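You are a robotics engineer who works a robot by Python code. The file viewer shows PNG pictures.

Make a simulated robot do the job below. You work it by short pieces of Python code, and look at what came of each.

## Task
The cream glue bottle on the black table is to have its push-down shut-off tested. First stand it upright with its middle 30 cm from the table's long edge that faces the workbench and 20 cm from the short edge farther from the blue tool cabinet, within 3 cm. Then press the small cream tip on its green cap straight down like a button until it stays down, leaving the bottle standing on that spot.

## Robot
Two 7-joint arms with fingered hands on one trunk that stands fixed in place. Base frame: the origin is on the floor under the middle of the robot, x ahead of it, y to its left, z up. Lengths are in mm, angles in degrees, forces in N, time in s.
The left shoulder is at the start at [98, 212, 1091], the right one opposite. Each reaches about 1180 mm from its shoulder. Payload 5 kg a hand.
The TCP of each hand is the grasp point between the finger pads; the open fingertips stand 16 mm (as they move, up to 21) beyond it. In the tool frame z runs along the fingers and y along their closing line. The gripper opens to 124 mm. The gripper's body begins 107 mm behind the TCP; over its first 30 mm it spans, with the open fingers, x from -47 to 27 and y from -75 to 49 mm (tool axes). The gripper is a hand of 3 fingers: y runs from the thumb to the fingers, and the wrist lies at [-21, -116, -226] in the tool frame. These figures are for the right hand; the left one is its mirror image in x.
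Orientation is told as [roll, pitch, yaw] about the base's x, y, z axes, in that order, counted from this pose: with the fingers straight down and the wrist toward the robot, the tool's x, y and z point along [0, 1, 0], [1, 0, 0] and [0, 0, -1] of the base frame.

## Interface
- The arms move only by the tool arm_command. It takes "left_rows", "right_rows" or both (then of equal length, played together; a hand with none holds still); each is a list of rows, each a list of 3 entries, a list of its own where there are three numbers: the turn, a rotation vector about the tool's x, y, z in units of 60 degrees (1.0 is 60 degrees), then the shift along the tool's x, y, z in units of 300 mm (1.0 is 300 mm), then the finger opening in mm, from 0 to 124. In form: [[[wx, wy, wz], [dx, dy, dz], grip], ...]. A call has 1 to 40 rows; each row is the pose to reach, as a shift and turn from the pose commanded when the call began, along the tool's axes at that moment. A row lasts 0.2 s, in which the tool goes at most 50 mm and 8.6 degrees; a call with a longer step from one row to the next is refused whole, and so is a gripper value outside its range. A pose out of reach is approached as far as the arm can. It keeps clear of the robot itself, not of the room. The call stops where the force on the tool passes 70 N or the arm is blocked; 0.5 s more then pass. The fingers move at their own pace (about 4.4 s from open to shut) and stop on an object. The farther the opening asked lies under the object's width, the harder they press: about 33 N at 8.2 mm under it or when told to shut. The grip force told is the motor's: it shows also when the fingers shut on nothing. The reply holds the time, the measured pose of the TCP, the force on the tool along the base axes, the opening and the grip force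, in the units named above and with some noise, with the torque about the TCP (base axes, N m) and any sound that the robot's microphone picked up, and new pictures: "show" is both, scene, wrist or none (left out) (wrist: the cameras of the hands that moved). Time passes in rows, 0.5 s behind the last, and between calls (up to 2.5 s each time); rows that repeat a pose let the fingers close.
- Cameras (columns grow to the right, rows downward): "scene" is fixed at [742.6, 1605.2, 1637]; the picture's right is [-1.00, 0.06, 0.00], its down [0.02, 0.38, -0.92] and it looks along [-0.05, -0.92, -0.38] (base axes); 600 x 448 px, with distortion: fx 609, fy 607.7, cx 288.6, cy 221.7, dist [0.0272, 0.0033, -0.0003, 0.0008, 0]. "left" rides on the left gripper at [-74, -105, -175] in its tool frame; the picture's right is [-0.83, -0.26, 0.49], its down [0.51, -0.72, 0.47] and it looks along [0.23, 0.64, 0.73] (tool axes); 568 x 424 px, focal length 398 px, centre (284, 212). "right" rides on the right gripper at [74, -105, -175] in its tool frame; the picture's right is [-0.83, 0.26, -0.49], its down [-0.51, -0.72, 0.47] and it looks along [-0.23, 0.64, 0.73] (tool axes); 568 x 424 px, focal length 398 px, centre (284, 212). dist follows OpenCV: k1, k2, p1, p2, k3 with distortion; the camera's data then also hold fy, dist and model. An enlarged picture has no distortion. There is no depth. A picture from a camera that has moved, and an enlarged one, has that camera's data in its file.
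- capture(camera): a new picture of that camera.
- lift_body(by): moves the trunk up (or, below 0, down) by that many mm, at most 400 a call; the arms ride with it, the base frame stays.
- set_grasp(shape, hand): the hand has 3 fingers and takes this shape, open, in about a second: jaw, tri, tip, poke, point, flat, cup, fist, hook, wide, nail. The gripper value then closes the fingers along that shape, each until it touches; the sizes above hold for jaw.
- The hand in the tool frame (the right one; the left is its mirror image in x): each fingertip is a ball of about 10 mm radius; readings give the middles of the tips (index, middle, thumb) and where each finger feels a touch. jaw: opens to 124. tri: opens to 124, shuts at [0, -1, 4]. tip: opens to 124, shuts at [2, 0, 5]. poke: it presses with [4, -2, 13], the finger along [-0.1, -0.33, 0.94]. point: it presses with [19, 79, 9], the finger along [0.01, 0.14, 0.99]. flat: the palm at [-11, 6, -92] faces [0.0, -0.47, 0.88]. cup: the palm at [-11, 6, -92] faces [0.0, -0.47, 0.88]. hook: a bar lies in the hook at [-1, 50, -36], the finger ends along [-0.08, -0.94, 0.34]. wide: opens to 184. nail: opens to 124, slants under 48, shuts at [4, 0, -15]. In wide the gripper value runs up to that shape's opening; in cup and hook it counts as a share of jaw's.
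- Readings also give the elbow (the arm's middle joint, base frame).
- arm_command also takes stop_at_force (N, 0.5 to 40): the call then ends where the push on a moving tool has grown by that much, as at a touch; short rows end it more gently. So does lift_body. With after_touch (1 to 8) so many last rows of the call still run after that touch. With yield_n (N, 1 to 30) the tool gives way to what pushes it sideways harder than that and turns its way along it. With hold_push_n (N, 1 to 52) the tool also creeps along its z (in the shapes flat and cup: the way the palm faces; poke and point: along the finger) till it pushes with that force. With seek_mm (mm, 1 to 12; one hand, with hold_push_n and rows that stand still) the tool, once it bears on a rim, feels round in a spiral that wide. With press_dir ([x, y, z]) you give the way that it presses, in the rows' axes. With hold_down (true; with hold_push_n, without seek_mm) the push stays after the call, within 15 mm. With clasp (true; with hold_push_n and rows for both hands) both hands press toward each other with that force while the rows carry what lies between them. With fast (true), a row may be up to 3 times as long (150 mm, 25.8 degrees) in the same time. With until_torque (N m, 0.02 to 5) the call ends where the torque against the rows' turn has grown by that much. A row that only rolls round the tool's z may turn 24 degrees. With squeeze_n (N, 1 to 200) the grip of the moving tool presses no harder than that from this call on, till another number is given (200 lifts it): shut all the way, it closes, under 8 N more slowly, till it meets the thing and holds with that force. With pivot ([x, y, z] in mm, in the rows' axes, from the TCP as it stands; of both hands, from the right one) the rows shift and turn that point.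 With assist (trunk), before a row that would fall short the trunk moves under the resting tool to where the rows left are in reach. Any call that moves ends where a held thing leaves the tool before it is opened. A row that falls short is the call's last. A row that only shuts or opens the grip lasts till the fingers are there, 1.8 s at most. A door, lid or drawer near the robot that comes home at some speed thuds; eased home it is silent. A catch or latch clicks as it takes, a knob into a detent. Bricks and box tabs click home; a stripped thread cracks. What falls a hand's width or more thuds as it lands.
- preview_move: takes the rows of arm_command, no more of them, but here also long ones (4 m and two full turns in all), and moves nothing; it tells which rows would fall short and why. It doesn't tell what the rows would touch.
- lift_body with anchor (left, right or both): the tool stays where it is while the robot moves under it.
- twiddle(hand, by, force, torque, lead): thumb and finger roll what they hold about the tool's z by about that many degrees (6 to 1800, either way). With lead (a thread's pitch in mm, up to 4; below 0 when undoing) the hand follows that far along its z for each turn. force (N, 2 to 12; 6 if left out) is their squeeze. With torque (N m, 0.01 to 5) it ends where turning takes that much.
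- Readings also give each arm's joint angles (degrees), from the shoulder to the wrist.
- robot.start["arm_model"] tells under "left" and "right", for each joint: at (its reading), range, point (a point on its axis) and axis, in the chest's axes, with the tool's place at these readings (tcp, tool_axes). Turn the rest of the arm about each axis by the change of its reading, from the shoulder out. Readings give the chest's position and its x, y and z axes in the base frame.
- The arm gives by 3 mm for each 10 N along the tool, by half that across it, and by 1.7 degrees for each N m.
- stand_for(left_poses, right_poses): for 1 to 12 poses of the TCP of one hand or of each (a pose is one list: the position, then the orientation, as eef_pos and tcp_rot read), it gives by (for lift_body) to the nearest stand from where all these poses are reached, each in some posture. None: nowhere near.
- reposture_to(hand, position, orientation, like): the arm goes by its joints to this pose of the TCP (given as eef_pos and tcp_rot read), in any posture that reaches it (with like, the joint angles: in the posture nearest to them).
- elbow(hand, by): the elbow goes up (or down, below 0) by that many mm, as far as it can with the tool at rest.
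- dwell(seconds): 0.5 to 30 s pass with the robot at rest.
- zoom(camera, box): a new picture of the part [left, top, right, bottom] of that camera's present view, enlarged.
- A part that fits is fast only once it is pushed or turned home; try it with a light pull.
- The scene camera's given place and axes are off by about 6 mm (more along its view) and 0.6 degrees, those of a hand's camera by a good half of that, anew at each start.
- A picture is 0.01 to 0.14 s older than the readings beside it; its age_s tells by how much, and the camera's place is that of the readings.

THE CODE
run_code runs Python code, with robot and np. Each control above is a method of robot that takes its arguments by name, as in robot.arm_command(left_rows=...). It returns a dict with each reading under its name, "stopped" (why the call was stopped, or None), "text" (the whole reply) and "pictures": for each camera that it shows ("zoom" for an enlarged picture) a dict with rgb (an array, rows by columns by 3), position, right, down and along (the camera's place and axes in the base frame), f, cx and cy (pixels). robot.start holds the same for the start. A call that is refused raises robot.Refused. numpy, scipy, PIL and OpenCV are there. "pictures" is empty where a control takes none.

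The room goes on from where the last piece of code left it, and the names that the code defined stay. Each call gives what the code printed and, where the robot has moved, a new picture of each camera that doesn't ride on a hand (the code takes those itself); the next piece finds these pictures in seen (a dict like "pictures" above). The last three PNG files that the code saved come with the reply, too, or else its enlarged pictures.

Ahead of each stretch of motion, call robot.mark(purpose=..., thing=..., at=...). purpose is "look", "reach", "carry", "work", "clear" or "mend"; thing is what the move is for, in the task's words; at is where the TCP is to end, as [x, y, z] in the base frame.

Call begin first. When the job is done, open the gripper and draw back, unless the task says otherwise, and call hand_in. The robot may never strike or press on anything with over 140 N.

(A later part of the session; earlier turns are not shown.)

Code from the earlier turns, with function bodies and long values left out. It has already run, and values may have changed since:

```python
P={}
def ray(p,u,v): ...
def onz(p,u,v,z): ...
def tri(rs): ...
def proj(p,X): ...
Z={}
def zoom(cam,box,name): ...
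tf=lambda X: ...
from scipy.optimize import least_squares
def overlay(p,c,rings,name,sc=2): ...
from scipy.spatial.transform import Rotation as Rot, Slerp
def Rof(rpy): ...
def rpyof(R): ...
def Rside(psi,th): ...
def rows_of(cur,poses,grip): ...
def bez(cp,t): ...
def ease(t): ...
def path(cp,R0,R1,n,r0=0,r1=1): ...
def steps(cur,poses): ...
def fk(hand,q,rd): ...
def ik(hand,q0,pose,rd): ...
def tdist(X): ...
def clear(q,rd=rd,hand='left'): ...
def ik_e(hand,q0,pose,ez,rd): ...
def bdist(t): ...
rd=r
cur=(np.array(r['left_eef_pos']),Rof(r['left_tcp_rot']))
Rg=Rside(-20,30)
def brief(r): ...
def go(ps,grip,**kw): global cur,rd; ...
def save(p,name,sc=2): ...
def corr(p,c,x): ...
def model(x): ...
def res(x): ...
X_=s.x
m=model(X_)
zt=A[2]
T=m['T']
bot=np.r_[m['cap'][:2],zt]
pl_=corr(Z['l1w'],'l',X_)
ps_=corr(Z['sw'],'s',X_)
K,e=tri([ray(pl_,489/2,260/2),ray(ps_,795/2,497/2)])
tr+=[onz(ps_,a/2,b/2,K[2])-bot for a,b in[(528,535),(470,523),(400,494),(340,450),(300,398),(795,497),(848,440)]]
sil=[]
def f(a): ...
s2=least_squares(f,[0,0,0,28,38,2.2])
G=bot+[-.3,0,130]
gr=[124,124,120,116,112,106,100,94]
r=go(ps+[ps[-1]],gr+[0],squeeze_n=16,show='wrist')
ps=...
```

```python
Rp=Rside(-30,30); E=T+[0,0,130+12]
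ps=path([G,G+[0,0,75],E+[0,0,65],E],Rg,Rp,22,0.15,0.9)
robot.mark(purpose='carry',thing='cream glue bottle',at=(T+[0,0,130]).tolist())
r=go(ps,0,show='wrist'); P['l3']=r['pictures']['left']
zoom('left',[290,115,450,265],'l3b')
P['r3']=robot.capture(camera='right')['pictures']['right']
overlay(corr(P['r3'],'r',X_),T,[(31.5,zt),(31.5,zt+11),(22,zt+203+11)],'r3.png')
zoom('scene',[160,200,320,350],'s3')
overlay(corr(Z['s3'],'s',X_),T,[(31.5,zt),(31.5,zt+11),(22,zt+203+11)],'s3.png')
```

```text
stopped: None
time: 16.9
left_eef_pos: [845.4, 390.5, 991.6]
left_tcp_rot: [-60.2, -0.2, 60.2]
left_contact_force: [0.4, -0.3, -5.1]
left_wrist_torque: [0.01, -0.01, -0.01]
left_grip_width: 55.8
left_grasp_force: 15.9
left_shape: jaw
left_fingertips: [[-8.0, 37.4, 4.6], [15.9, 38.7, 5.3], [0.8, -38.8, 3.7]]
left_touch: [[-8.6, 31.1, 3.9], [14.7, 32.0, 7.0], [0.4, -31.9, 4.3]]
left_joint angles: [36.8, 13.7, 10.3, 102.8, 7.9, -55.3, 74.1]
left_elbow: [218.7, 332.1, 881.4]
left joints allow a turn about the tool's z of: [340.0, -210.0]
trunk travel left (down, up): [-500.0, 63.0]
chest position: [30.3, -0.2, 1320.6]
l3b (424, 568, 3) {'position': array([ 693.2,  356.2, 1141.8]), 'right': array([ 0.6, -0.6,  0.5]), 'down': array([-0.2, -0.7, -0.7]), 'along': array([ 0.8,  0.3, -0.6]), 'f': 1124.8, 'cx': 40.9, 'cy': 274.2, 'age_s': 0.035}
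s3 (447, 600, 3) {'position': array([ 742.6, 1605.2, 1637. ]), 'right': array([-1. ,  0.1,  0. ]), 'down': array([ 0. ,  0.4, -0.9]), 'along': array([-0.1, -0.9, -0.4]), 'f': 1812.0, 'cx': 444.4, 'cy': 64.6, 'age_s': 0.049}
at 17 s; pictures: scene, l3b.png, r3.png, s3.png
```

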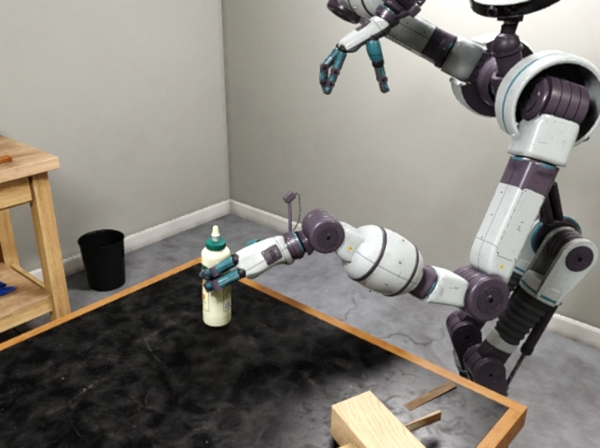

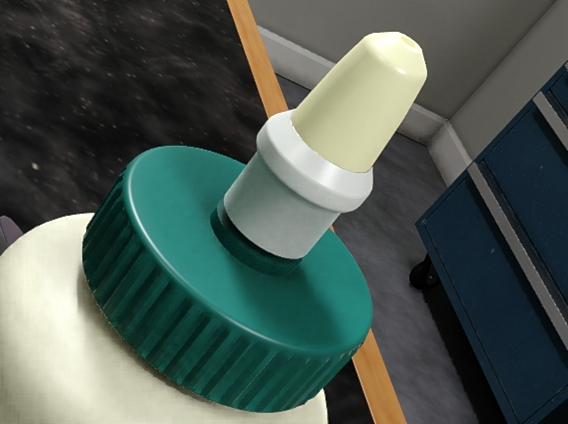

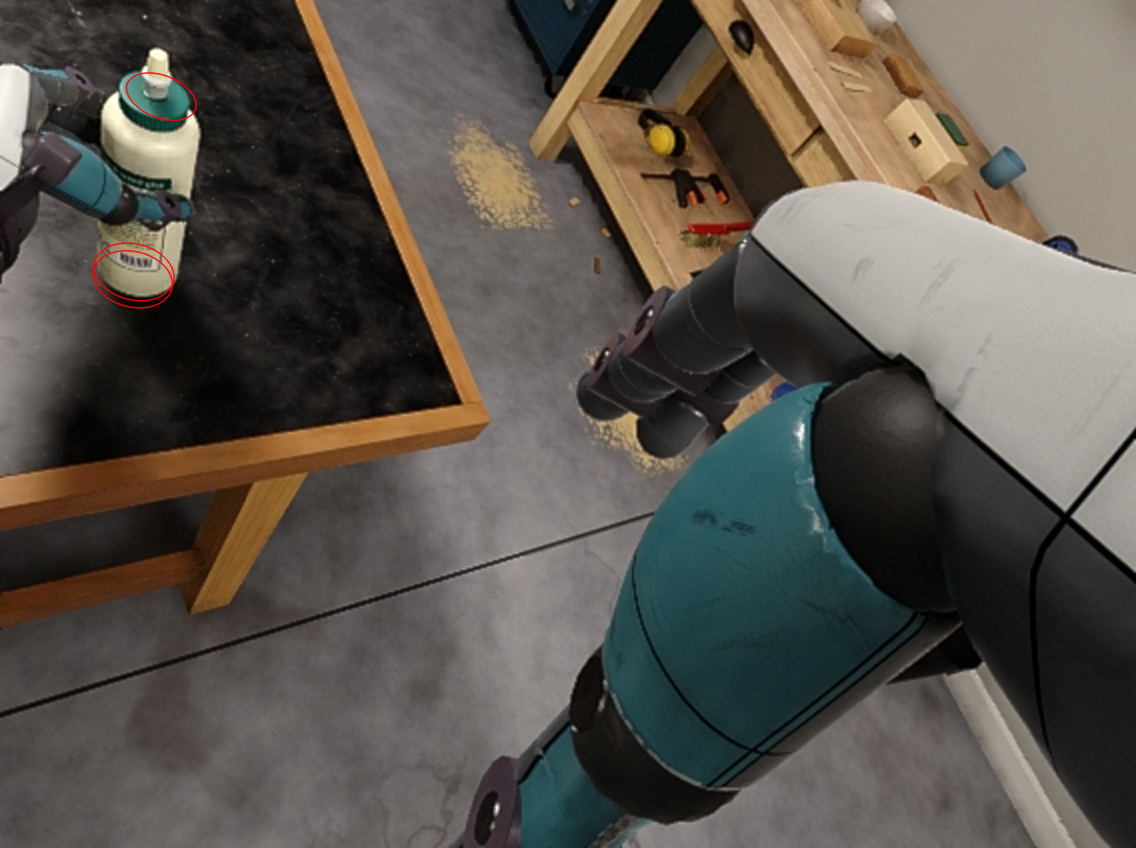

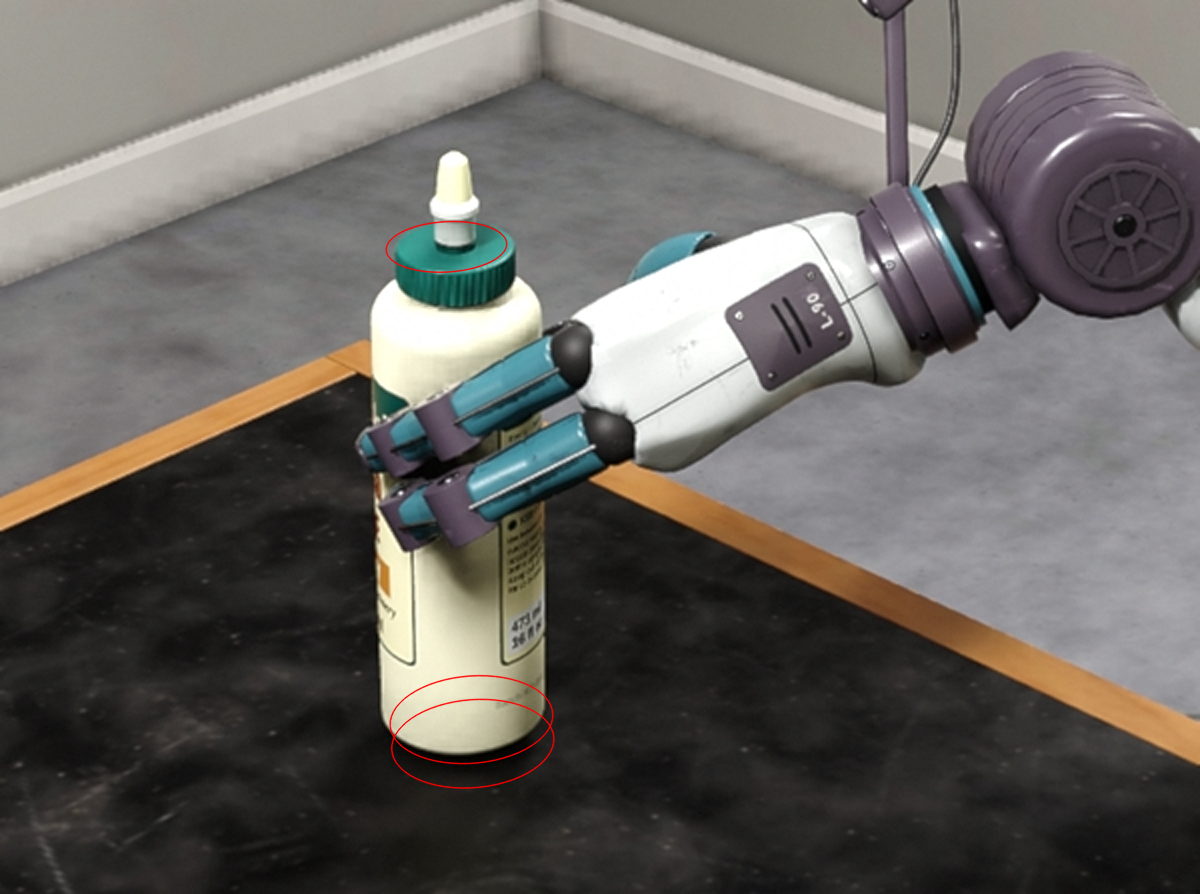

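```python
Rq=Rside(-30,31.7)
sl=Slerp([0,1],Rot.from_matrix([Rp,Rq]))
ps=[(T+[0,0,h],sl(min(1,(i+1)/3)).as_matrix()) for i,h in enumerate([138,134.5,132,130.5,129,128,127,126])]
robot.mark(purpose='carry',thing='cream glue bottle',at=(T+[0,0,129]).tolist())
r=go(ps,0,stop_at_force=4.5)
zoom('left',[290,115,450,265],'l4b')
zoom('scene',[160,200,320,350],'s4')
overlay(corr(Z['s4'],'s',X_),T,[(31.5,zt),(22,zt+203)],'s4.png')
```

```text
stopped: stopped in row 7 (left hand): the force on the tool changed by as much as was asked; the commanded pose now lies on the row's line, as far along as the tool got
time: 18.8
left_eef_pos: [845.4, 392.6, 980.0]
left_tcp_rot: [-58.1, -0.2, 60.1]
left_contact_force: [0.9, -0.2, -2.3]
left_wrist_torque: [0.01, -0.02, -0.03]
left_grip_width: 55.8
left_grasp_force: 16.4
left_shape: jaw
left_fingertips: [[-8.0, 37.4, 4.6], [14.5, 38.6, 5.3], [-1.3, -37.9, 4.4]]
left_touch: [[-8.3, 31.3, 3.0], [14.7, 32.2, 6.5], [-0.4, -31.4, 4.3]]
left_joint angles: [36.7, 13.9, 10.0, 102.1, 7.3, -56.0, 73.6]
left_elbow: [218.1, 332.2, 878.7]
left joints allow a turn about the tool's z of: [340.0, -210.0]
trunk travel left (down, up): [-500.0, 63.0]
chest position: [30.0, -0.3, 1320.6]
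stopped in row 7 (left hand): the force on the tool changed by as much as was asked; the commanded pose now lies on the row's line, as far along as the tool got
l4b (424, 568, 3) {'position': array([ 697.6,  354. , 1133.7]), 'right': array([ 0.6, -0.7,  0.4]), 'down': array([-0.2, -0.7, -0.7]), 'along': array([ 0.8,  0.3, -0.6]), 'f': 1124.8, 'cx': 40.9, 'cy': 274.2, 'age_s': 0.05}
s4 (447, 600, 3) {'position': array([ 742.6, 1605.2, 1637. ]), 'right': array([-1. ,  0.1,  0. ]), 'down': array([ 0. ,  0.4, -0.9]), 'along': array([-0.1, -0.9, -0.4]), 'f': 1812.0, 'cx': 444.4, 'cy': 64.6, 'age_s': 0.031}
at 19 s; pictures: scene, l4b.png, s4.png
```

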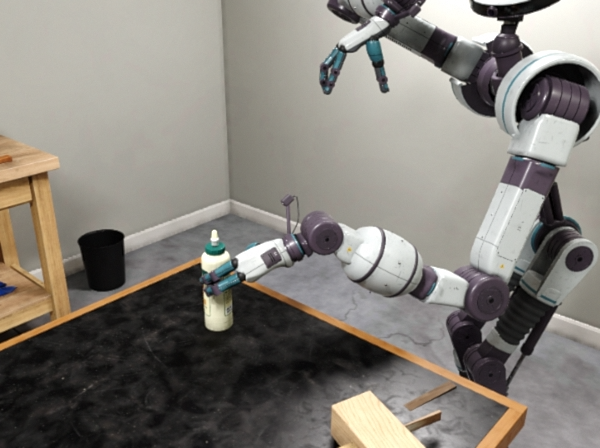

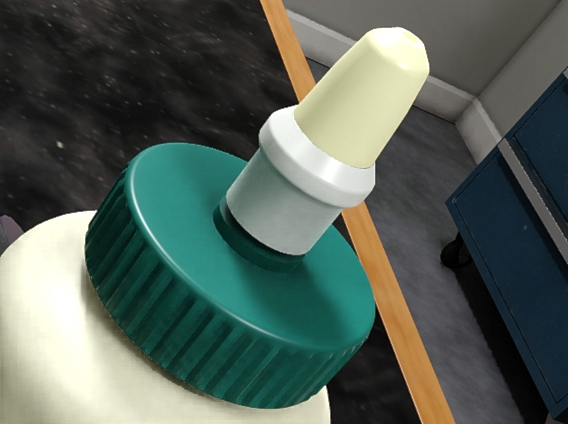

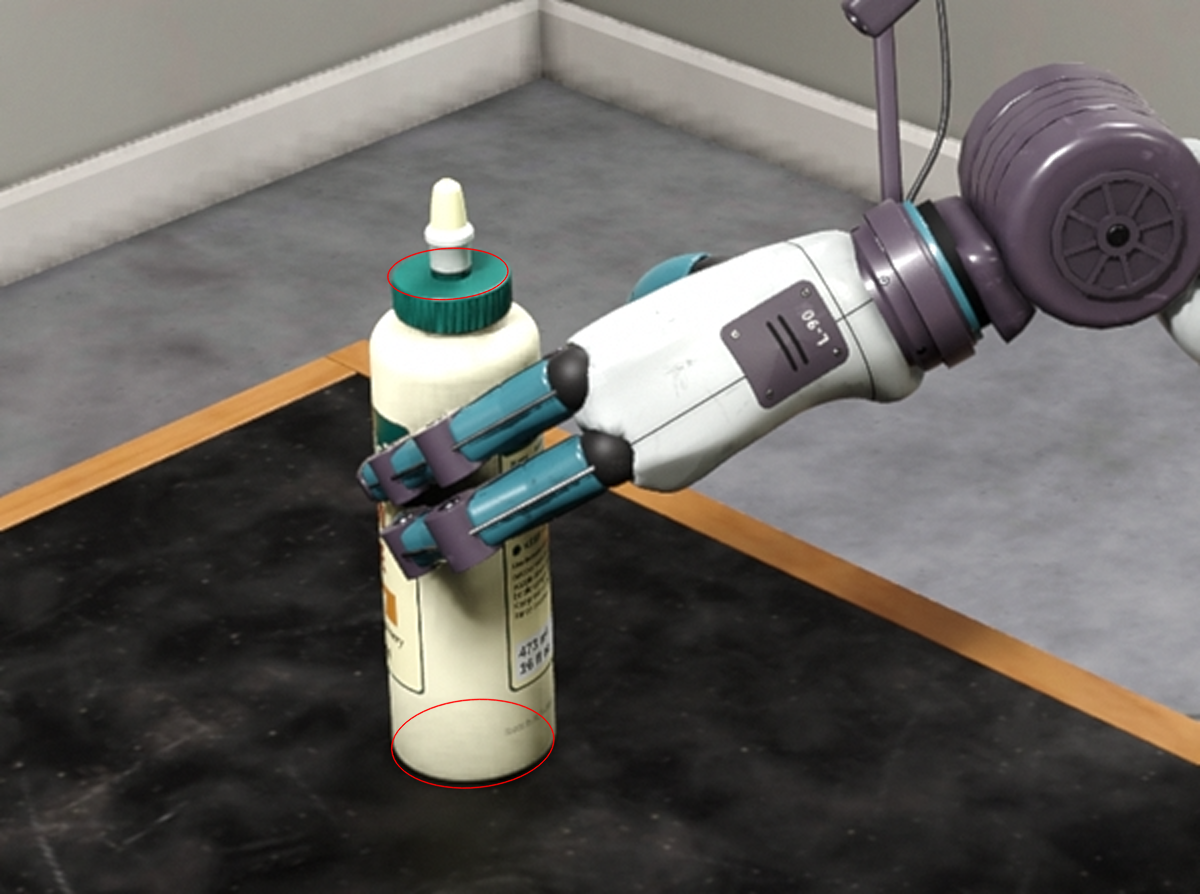

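```python
fd=np.array([0.1,-0.33,0.94]);fd/=np.linalg.norm(fd)
Ral=Rot.align_vectors([[0,0,1]],[fd])[0].as_matrix()
bot=T.copy()
def bd(t): return min(np.hypot(max(np.linalg.norm((t-bot)[:2])-r_,0),max(t[2]-z,0)) for r_,z in[(31.5,1036),(22,1054),(8,1091)])
hp=[([-9,62,3],10),([16,62,5],10),([0,-63,2],10),([-11,68,-40],14),([18,68,-40],14),([0,-62,-50],14),([0,-50,-90],22),([11,6,-92],0),([-25,6,-92],0),([-25,-30,-107],0),([-14,35,-85],14)]
for yaw in [40,50,60]:
    Rk=Rof([0,0,yaw])@Ral
    H=np.r_[T[:2],1090.5+25]-Rk@np.array([-4,-2,13])
    ps=path([cur[0],cur[0]+[0,0,80],H],cur[1],Rk,16,0.1,1)
    q=np.array(rd['left_joint angles']);cl=[]
    for po in ps: q=ik('left',q,po,rd);cl.append(clear(q,rd))
    print(yaw,H,round(min(cl)),q,fk('left',q,rd)[2][3],fk('left',q,rd)[2][5],steps(cur,ps),robot.preview_move(left_rows=rows_of(cur,ps,108))['text'].split('\n')[0])
    print([round(min(bd(p+R@np.array(h))-r_ for h,r_ in hp)) for p,R in ps])
```

```text
40 [ 840.2  394.7 1128. ] 76 [ 60.7  28.4 -14.  102.6  -2.8 -94.4  46.5] [ 354.6  431.5 1016.7] [ 673.   308.9 1299.4] (np.float64(13.912065448721695), np.float64(5.727502409528317)) every row is in reach
[21, 21, 21, 21, 21, 21, 21, 21, 26, 31, 35, 40, 43, 44, 45, 45]
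50 [ 839.9  393.8 1128. ] 76 [  62.4   24.7  -15.1  100.3  -12.3 -100.    50.8] [ 372.5  402.6 1015.7] [ 690.   280.2 1299.4] (np.float64(13.912288705656872), np.float64(5.648456178994416)) every row is in reach
[21, 21, 21, 21, 21, 21, 21, 22, 27, 32, 36, 41, 43, 44, 45, 45]
60 [ 839.7  392.8 1128. ] 76 [  64.4   21.1  -16.    96.9  -21.2 -105.2   55. ] [ 390.3  374.8 1019. ] [ 711.8  255.  1299.4] (np.float64(13.912527672204039), np.float64(5.7442967923225)) every row is in reach
[21, 21, 21, 21, 21, 21, 21, 23, 28, 33, 37, 42, 44, 44, 45, 45]
at 19 s; pictures: scene
```

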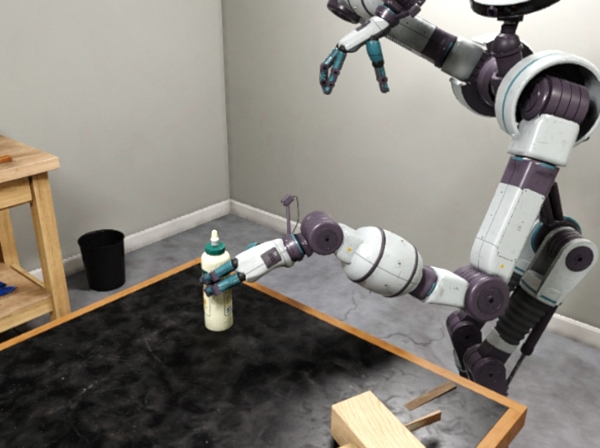

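```python
Rk=Rof([0,0,52])@Ral
H=np.r_[T[:2]+[-1,0],1090.5+25]-Rk@np.array([-4,-2,13])
robot.mark(purpose='clear',thing='cream glue bottle',at=cur[0].tolist())
r=go([cur],108)
zoom('left',[290,115,450,265],'l5b')
if r['left_grip_width']>95:
    ps=path([cur[0],cur[0]+[0,0,80],H],cur[1],Rk,13,0.1,1)
    robot.mark(purpose='reach',thing='cream tip on the green cap',at=H.tolist())
    r=go(ps,108)
    if not r['stopped']:
        r=robot.set_grasp(shape='poke',hand='left');rd=r;brief(r)
        P['l6']=robot.capture(camera='left')['pictures']['left'];save(P['l6'],'l6.png')
        zoom('scene',[165,185,265,260],'s6');save(Z['s6'],'s6.png')
        zoom('right',[30,0,130,75],'r6');save(Z['r6'],'r6.png')
```

```text
stopped: None
time: 20.6
left_eef_pos: [845.3, 392.6, 979.9]
left_tcp_rot: [-58.2, -0.2, 60.1]
left_contact_force: [0.5, -0.4, -0.3]
left_mean force: [0.44, 0.09, -0.22]
left_wrist_torque: [-0.01, -0.02, -0.02]
left_grip_width: 109.4
left_grasp_force: 0.0
left_shape: jaw
left_fingertips: [[-8.4, 64.4, 4.6], [16.2, 64.3, 5.0], [-0.3, -64.8, 3.9]]
left_joint angles: [36.7, 13.8, 10.0, 102.1, 7.3, -56.0, 73.6]
left_elbow: [217.3, 330.8, 880.8]
left joints allow a turn about the tool's z of: [340.0, -210.0]
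trunk travel left (down, up): [-500.0, 63.0]
chest position: [30.6, 0.3, 1319.8]
l5b (424, 568, 3) {'position': array([ 697.5,  354.1, 1133.6]), 'right': array([ 0.6, -0.7,  0.4]), 'down': array([-0.2, -0.7, -0.7]), 'along': array([ 0.8,  0.3, -0.6]), 'f': 1124.8, 'cx': 40.9, 'cy': 274.2, 'age_s': 0.021}
stopped: None
time: 23.6
left_eef_pos: [839.3, 393.1, 1128.1]
left_tcp_rot: [-6.4, -19.2, 53.1]
left_contact_force: [0.4, 0.0, -0.2]
left_wrist_torque: [-0.03, 0.03, 0.01]
left_grip_width: 109.5
left_grasp_force: 0.0
left_shape: jaw
left_fingertips: [[-8.4, 64.4, 4.6], [16.2, 64.3, 5.0], [-0.3, -64.8, 3.9]]
left_joint angles: [62.7, 23.9, -15.1, 100.1, -14.2, -101.2, 51.8]
left_elbow: [375.2, 394.3, 1015.0]
left joints allow a turn about the tool's z of: [250.0, -120.0]
trunk travel left (down, up): [-500.0, 63.0]
chest position: [30.7, 0.3, 1319.7]
stopped: None
time: 25.2
left_eef_pos: [839.2, 392.8, 1128.2]
left_tcp_rot: [-6.5, -19.2, 53.3]
left_contact_force: [0.3, -0.7, 0.0]
left_wrist_torque: [0.02, 0.0, -0.01]
left_grip_width: 0.1
left_grasp_force: 0.1
left_shape: poke
left_fingertips: [[-3.3, 13.1, 7.1], [12.8, -4.3, -51.6], [-51.4, 44.7, -37.0]]
left_joint angles: [62.7, 23.9, -15.0, 100.1, -14.1, -101.2, 51.9]
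left_elbow: [373.5, 397.1, 1012.5]
trunk travel left (down, up): [-500.0, 63.0]
chest position: [30.6, 0.3, 1319.7]
s6 (447, 600, 3) {'position': array([ 742.6, 1605.2, 1637. ]), 'right': array([-1. ,  0.1,  0. ]), 'down': array([ 0. ,  0.4, -0.9]), 'along': array([-0.1, -0.9, -0.4]), 'f': 3620.0, 'cx': 737.1, 'cy': 218.7, 'age_s': 0.038}
r6 (424, 568, 3) {'position': array([ 394.2,  165.6, 1510.7]), 'right': array([ 0.3, -0.8,  0.5]), 'down': array([-0.7, -0.5, -0.5]), 'along': array([ 0.6, -0.2, -0.7]), 'f': 2249.6, 'cx': 1437.3, 'cy': 1198.5, 'age_s': 0.031}
at 25 s; pictures: scene, l6.png, s6.png, r6.png
```

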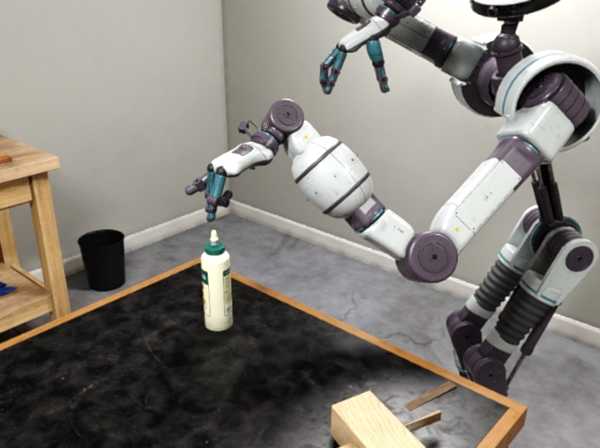

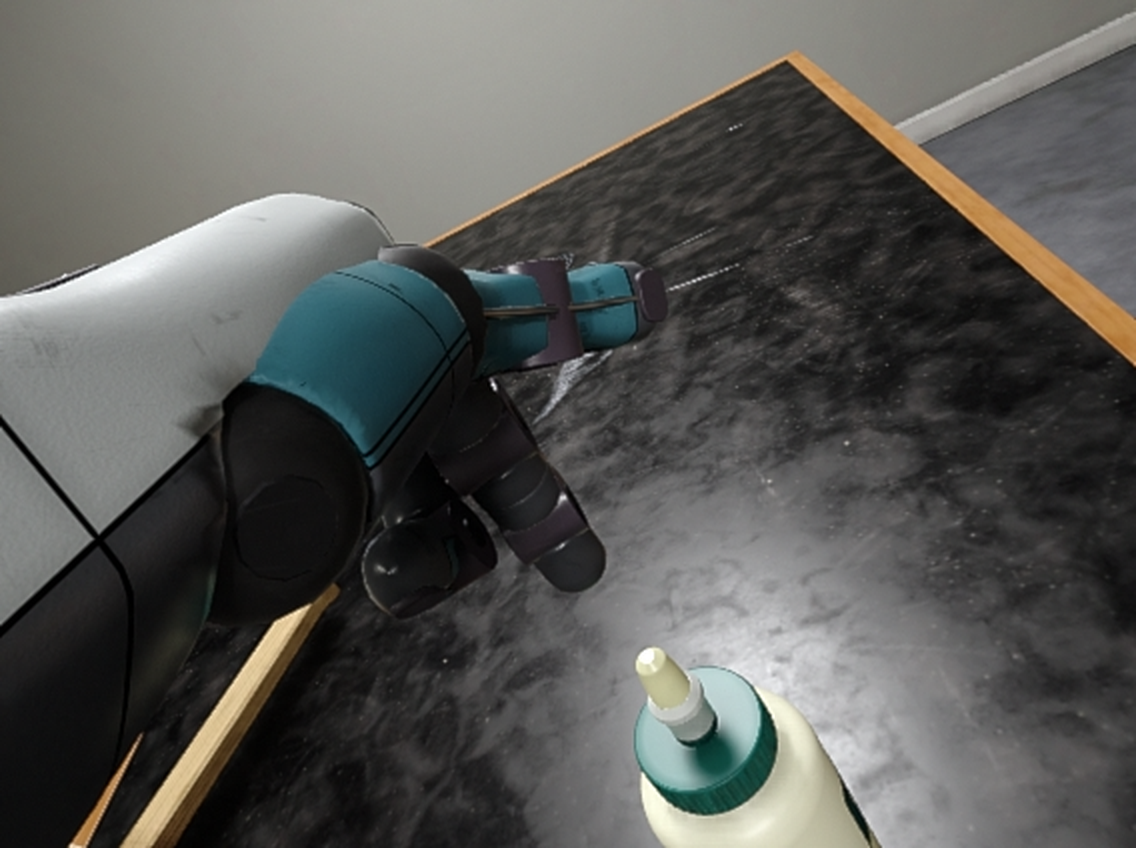

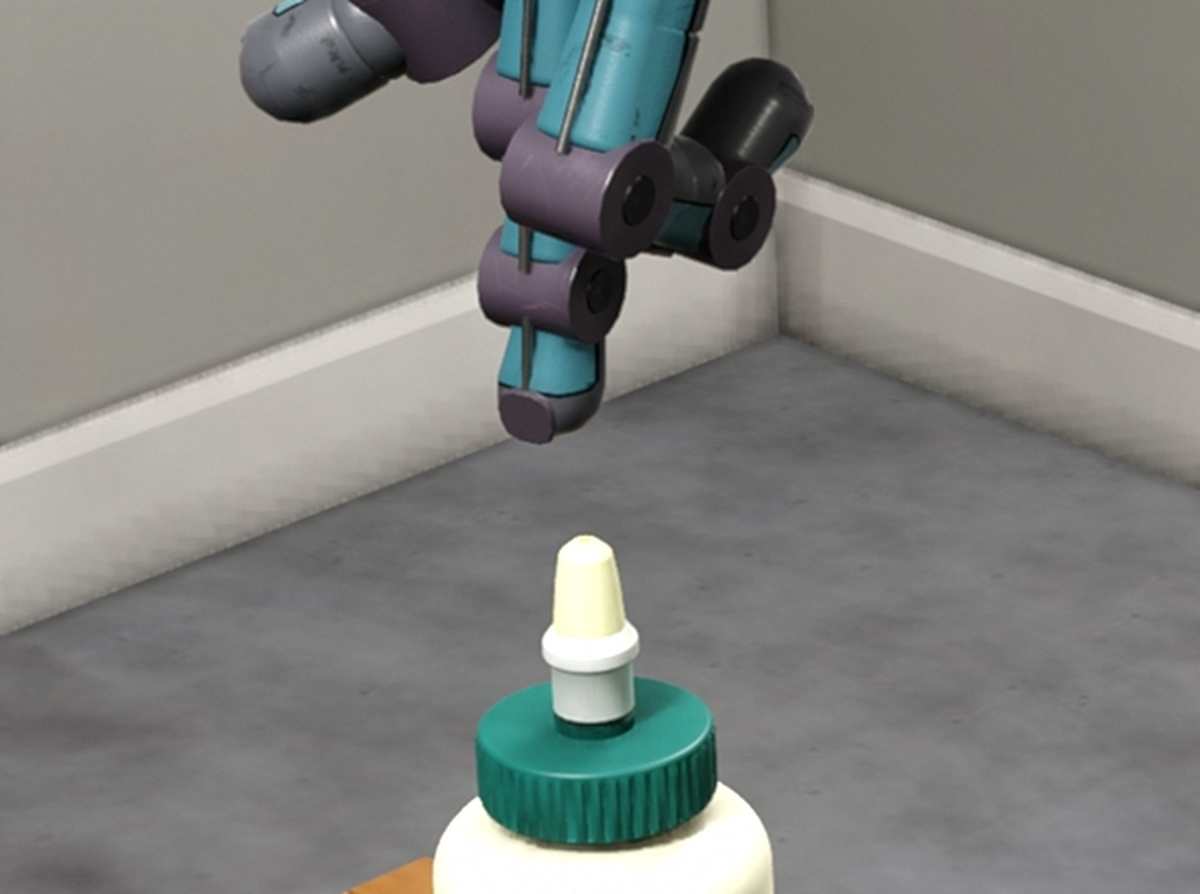

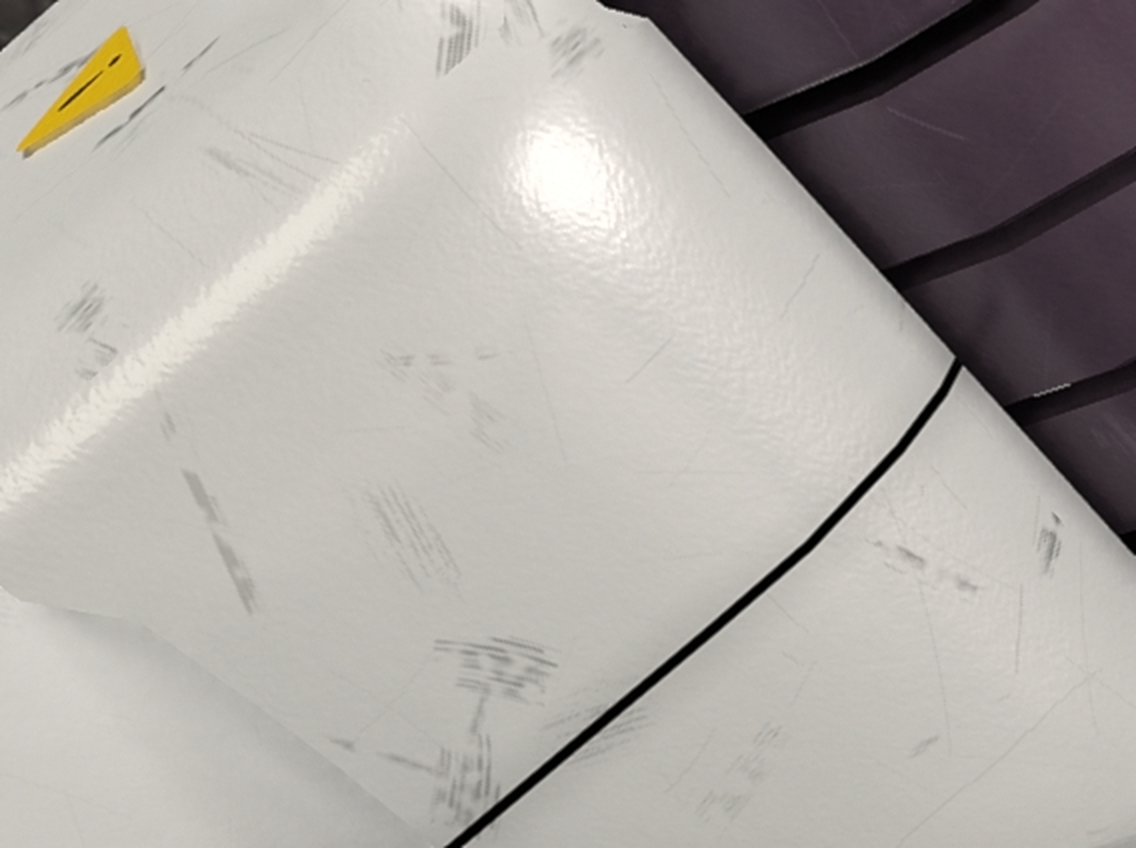

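```python
rr=robot.capture(camera='left');print(rr['text'])
zoom('left',[250,245,390,385],'l6b');save(Z['l6b'],'l6b.png');save(Z['l5b'],'l5b.png')
pl=np.array(rd['left_eef_pos']);Rl=Rof(rd['left_tcp_rot']);F=pl+Rl@np.array(rd['left_fingertips'][0]);print(F)
print(2*proj(corr(Z['l6b'],'l',X_),F),2*proj(corr(Z['s6'],'s',X_),F))
for t in rd['left_fingertips'][1:]: print(2*proj(corr(Z['s6'],'s',X_),pl+Rl@np.array(t)),2*proj(corr(P['l6'],'l',X_),pl+Rl@np.array(t)))
print(robot.preview_move(left_rows=rows_of(cur,[cur],0))['text'])
```

```text
taken
l6b (424, 568, 3) {'position': array([ 786.6,  233.8, 1265.5]), 'right': array([ 0.6, -0.6, -0.5]), 'down': array([-0.7, -0.1, -0.7]), 'along': array([ 0.4,  0.8, -0.5]), 'f': 1205.2, 'cx': 175.0, 'cy': -99.9, 'age_s': 0.024}
[ 851.2  402.  1126.2]
[372.4 202.6] [536.3 378. ]
[748.   96.5] [403.  565.1]
[285.5  55.5] [614.8 300.2]
every row is in reach
left fingertips at the last pose, as now bent (base frame): [[850.0, 403.0, 1126.0], [812.0, 389.0, 1173.0], [893.0, 388.0, 1183.0]]
at 25 s; pictures: scene, l6b.png, l5b.png
```

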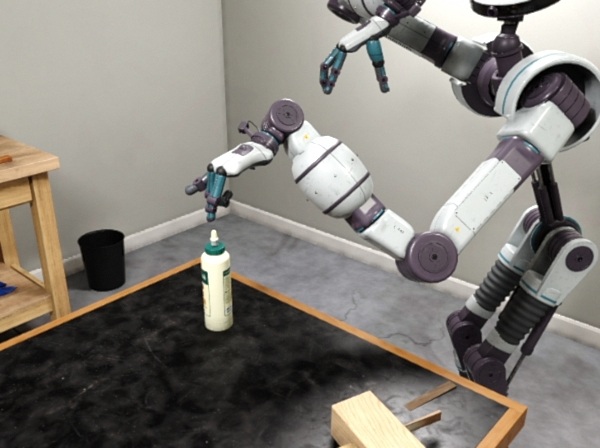

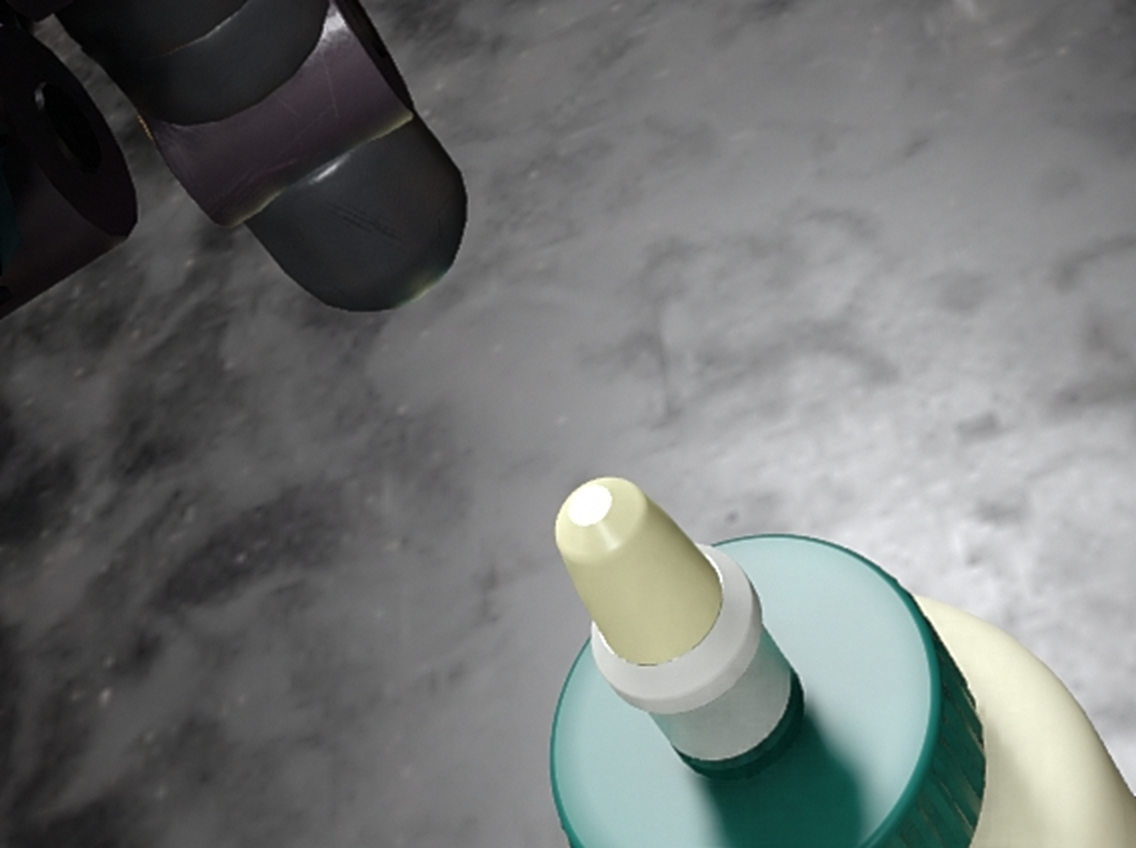

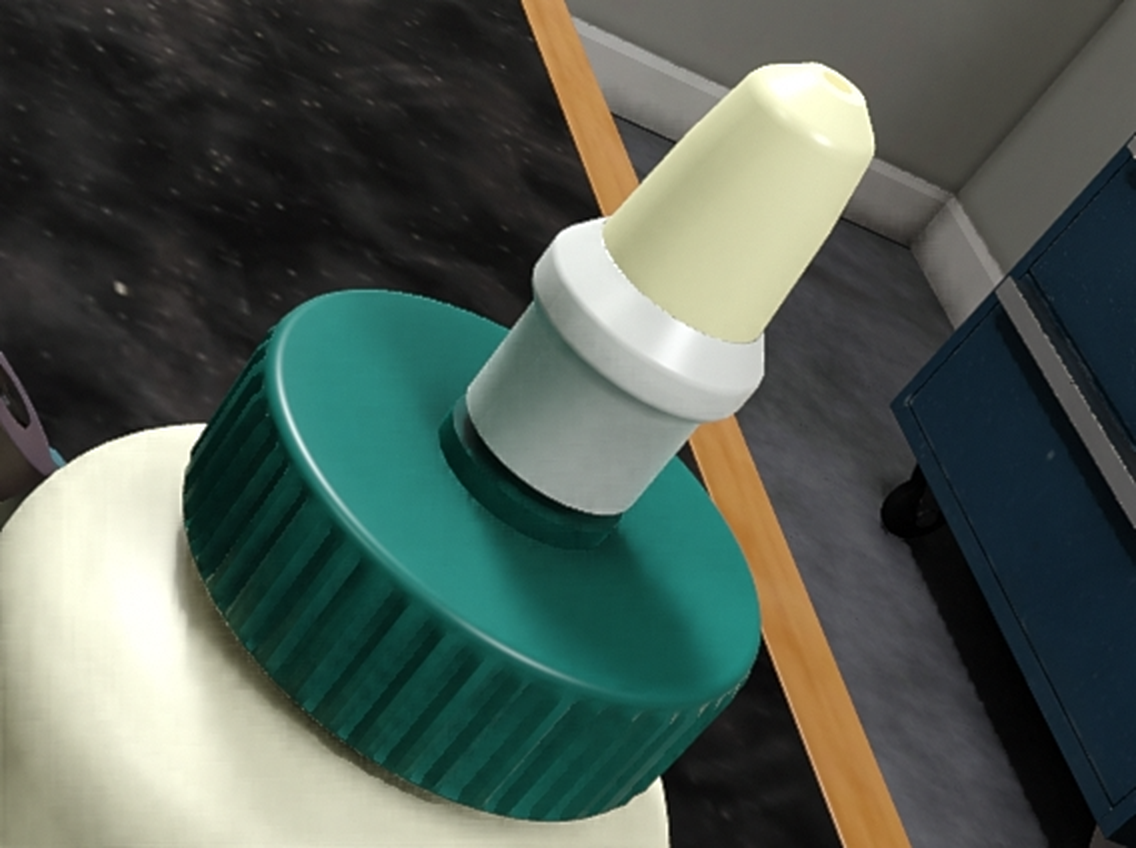

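```python
def R2(name,c,a,b): return ray(corr(Z[name],c,X_),(a+.5)/2-.5,(b+.5)/2-.5)
tipA,e=tri([R2('l5b','l',838,85),R2('l6b','l',590,503)]);print('tip hand-hand',tipA,e)
tipB,e=tri([R2('s6','s',585,539),R2('l6b','l',590,503)]);print('tip scene-hand',tipB,e)
FB,e=tri([R2('s6','s',552,384),R2('l6b','l',366,208)]);print('finger scene-hand',FB,e,'kin',F)
print(tipA-F,tipB-FB,tf(tipA),tf(tipB))
```

```text
tip hand-hand [ 847.6  391.2 1089.5] [np.float64(0.7478967765910222), np.float64(0.7478967765908541)]
tip scene-hand [ 846.2  391.4 1090.2] [np.float64(1.2639585381422984), np.float64(1.263958538142037)]
finger scene-hand [ 849.5  402.6 1125.7] [np.float64(1.0796727791936558), np.float64(1.0796727791938578)] kin [ 851.2  402.  1126.2]
[ -3.6 -10.8 -36.7] [ -3.3 -11.2 -35.5] [200.9 297.8] [200.  298.9]
at 25 s; pictures: none, as the robot has not moved
```

```python
H2=cur[0]+[-3.4,-11,-19]
robot.mark(purpose='reach',thing='cream tip on the green cap',at=H2.tolist())
ps=path([cur[0],H2+[0,0,9],H2],Rk,Rk,4)
r=go(ps,124)
zoom('left',[250,245,390,385],'l7b');save(Z['l7b'],'l7b.png')
zoom('scene',[165,185,265,260],'s7');save(Z['s7'],'s7.png')
```

```text
stopped: None
time: 26.5
left_eef_pos: [836.4, 381.8, 1108.0]
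left_tcp_rot: [-6.5, -19.2, 53.3]
left_contact_force: [0.4, -0.5, 0.1]
left_wrist_torque: [0.02, -0.02, 0.01]
left_grip_width: 0.1
left_grasp_force: 0.1
left_shape: poke
left_fingertips: [[-2.9, 11.5, 6.8], [12.9, -4.4, -56.3], [-60.4, 49.3, -45.3]]
left_joint angles: [60.9, 23.8, -16.2, 100.8, -14.6, -100.8, 53.7]
left_elbow: [367.7, 396.6, 1004.8]
left joints allow a turn about the tool's z of: [250.0, -130.0]
trunk travel left (down, up): [-500.0, 63.0]
chest position: [30.6, 0.1, 1319.9]
l7b (424, 568, 3) {'position': array([ 782.8,  223.5, 1245.2]), 'right': array([ 0.6, -0.6, -0.5]), 'down': array([-0.7, -0.1, -0.7]), 'along': array([ 0.4,  0.8, -0.5]), 'f': 1205.2, 'cx': 175.0, 'cy': -99.9, 'age_s': 0.028}
s7 (447, 600, 3) {'position': array([ 742.6, 1605.2, 1637. ]), 'right': array([-1. ,  0.1,  0. ]), 'down': array([ 0. ,  0.4, -0.9]), 'along': array([-0.1, -0.9, -0.4]), 'f': 3620.0, 'cx': 737.1, 'cy': 218.7, 'age_s': 0.042}
at 27 s; pictures: scene, l7b.png, s7.png
```

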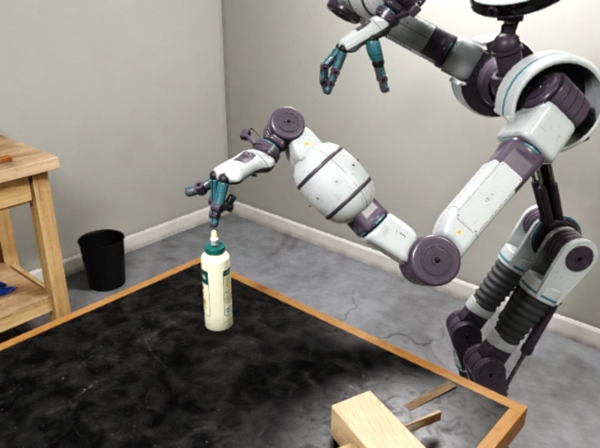

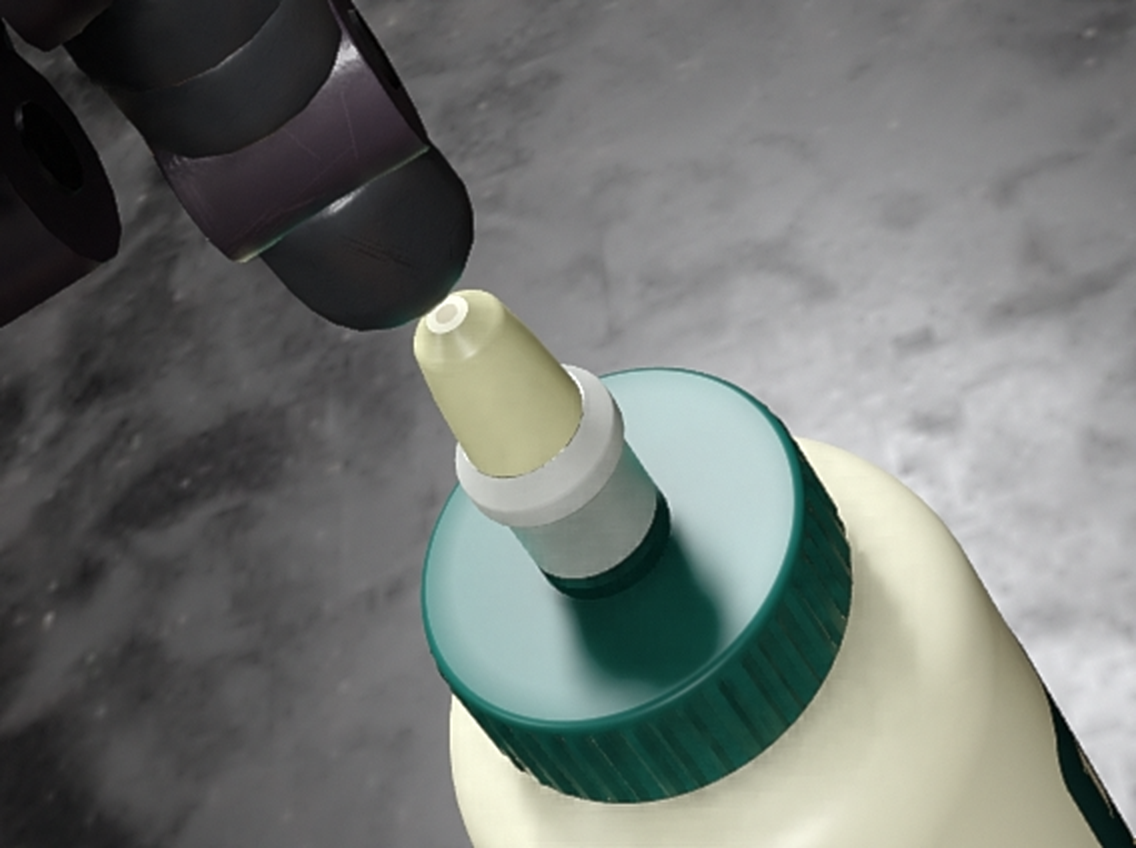

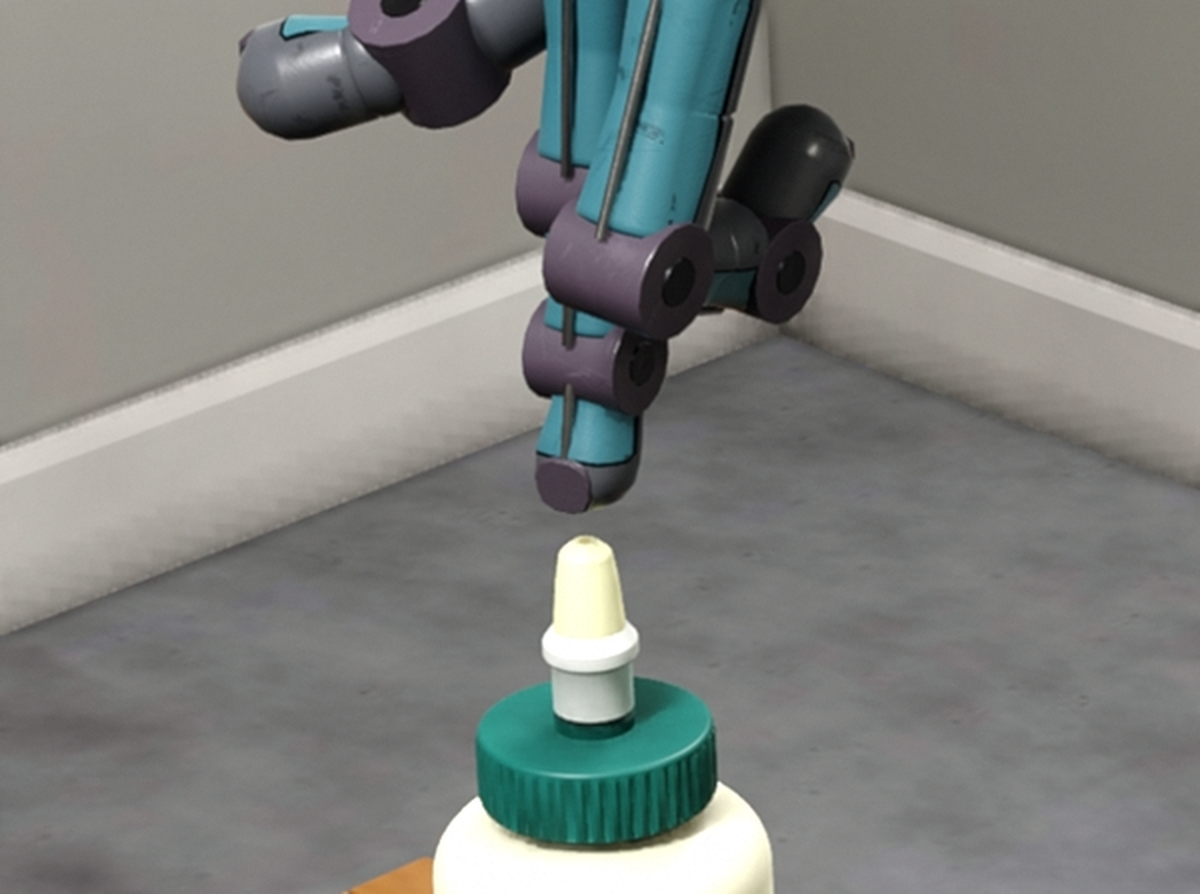

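```python
tipB,e=tri([R2('s7','s',585,539),R2('l7b','l',447,314)]);print(tipB,e)
FB,e=tri([R2('s7','s',589,456),R2('l7b','l',372,227)]);print(FB,e)
F=np.array(rd['left_eef_pos'])+Rof(rd['left_tcp_rot'])@np.array(rd['left_fingertips'][0]);print(F,tipB-FB,tipA-F)
print(robot.preview_move(left_rows=rows_of(cur,[cur],124))['text'],cur[0])
zoom('left',[265,255,365,355],'l7c');save(Z['l7c'],'l7c.png')
```

```text
[ 845.9  391.6 1090.2] [np.float64(0.9725052384902512), np.float64(0.9725052384902035)]
[ 844.4  389.9 1105.9] [np.float64(0.7852612787518481), np.float64(0.7852612787517929)]
[ 847.1  390.  1105.7] [  1.6   1.8 -15.7] [  0.5   1.2 -16.2]
every row is in reach
left fingertips at the last pose, as now bent (base frame): [[846.0, 390.0, 1106.0], [806.0, 376.0, 1159.0], [896.0, 373.0, 1174.0]] [ 835.4  382.6 1109. ]
l7c (424, 568, 3) {'position': array([ 782.8,  223.5, 1245.2]), 'right': array([ 0.6, -0.6, -0.5]), 'down': array([-0.7, -0.1, -0.7]), 'along': array([ 0.4,  0.8, -0.5]), 'f': 1687.2, 'cx': 152.6, 'cy': -182.3, 'age_s': 0.028}
at 27 s; pictures: scene, l7c.png
```

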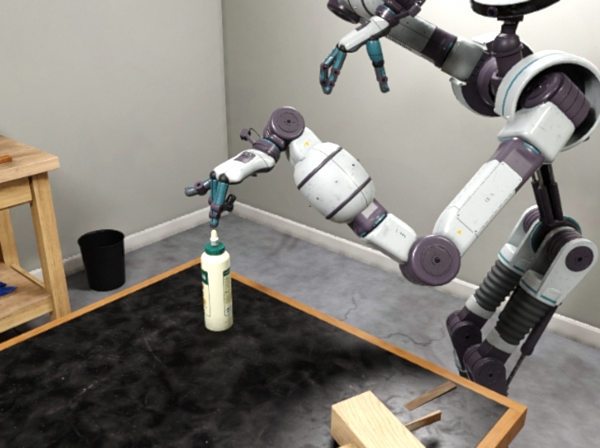

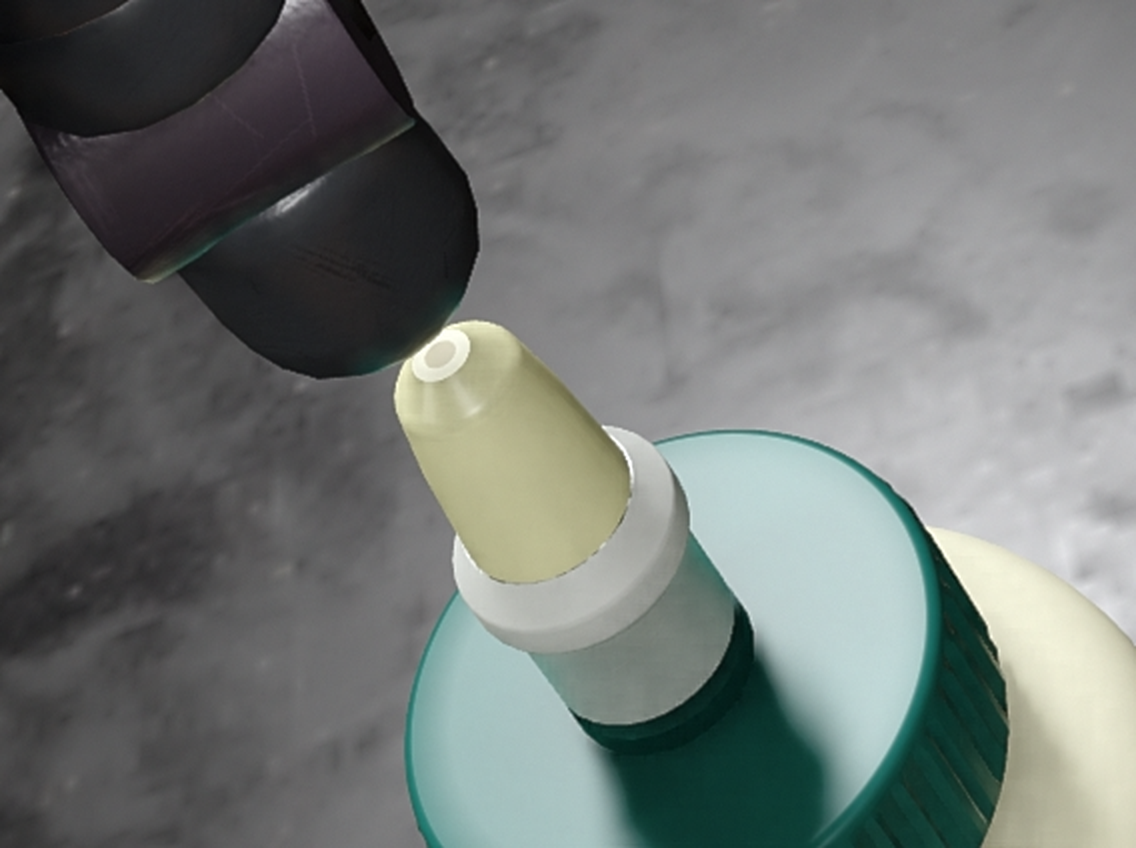

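```python
H3=cur[0]+[1.3,1.5,0]
ps=[(H3-[0,0,d],Rk) for d in [2.5,4.5,6,7,8,9,10,11,12,13,14,15,16]]
robot.mark(purpose='work',thing='cream tip on the green cap',at=ps[-1][0].tolist())
r=go(ps,124,stop_at_force=18)
zoom('left',[250,245,390,385],'l8b');save(Z['l8b'],'l8b.png')
zoom('scene',[165,185,265,260],'s8');save(Z['s8'],'s8.png')
```

```text
stopped: None
time: 29.6
left_eef_pos: [836.8, 384.4, 1097.3]
left_tcp_rot: [-6.8, -19.5, 53.5]
left_contact_force: [0.6, 0.5, 8.8]
left_wrist_torque: [-0.04, -0.02, -0.04]
left_grip_width: 0.1
left_grasp_force: 0.1
left_shape: poke
left_fingertips: [[-5.1, -0.9, 2.5], [12.9, -4.4, -56.3], [-60.4, 49.3, -45.3]]
left_touch: [[-4.3, -5.8, 8.9], -, -]
left_joint angles: [59.9, 23.8, -16.0, 100.5, -14.9, -99.6, 54.4]
left_elbow: [358.8, 396.2, 998.7]
left joints allow a turn about the tool's z of: [250.0, -140.0]
trunk travel left (down, up): [-500.0, 63.0]
chest position: [30.1, 0.7, 1319.4]
l8b (424, 568, 3) {'position': array([ 782.3,  224.8, 1234. ]), 'right': array([ 0.6, -0.6, -0.5]), 'down': array([-0.7, -0.1, -0.7]), 'along': array([ 0.4,  0.8, -0.5]), 'f': 1205.2, 'cx': 175.0, 'cy': -99.9, 'age_s': 0.05}
s8 (447, 600, 3) {'position': array([ 742.6, 1605.2, 1637. ]), 'right': array([-1. ,  0.1,  0. ]), 'down': array([ 0. ,  0.4, -0.9]), 'along': array([-0.1, -0.9, -0.4]), 'f': 3620.0, 'cx': 737.1, 'cy': 218.7, 'age_s': 0.031}
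at 30 s; pictures: scene, l8b.png, s8.png
```

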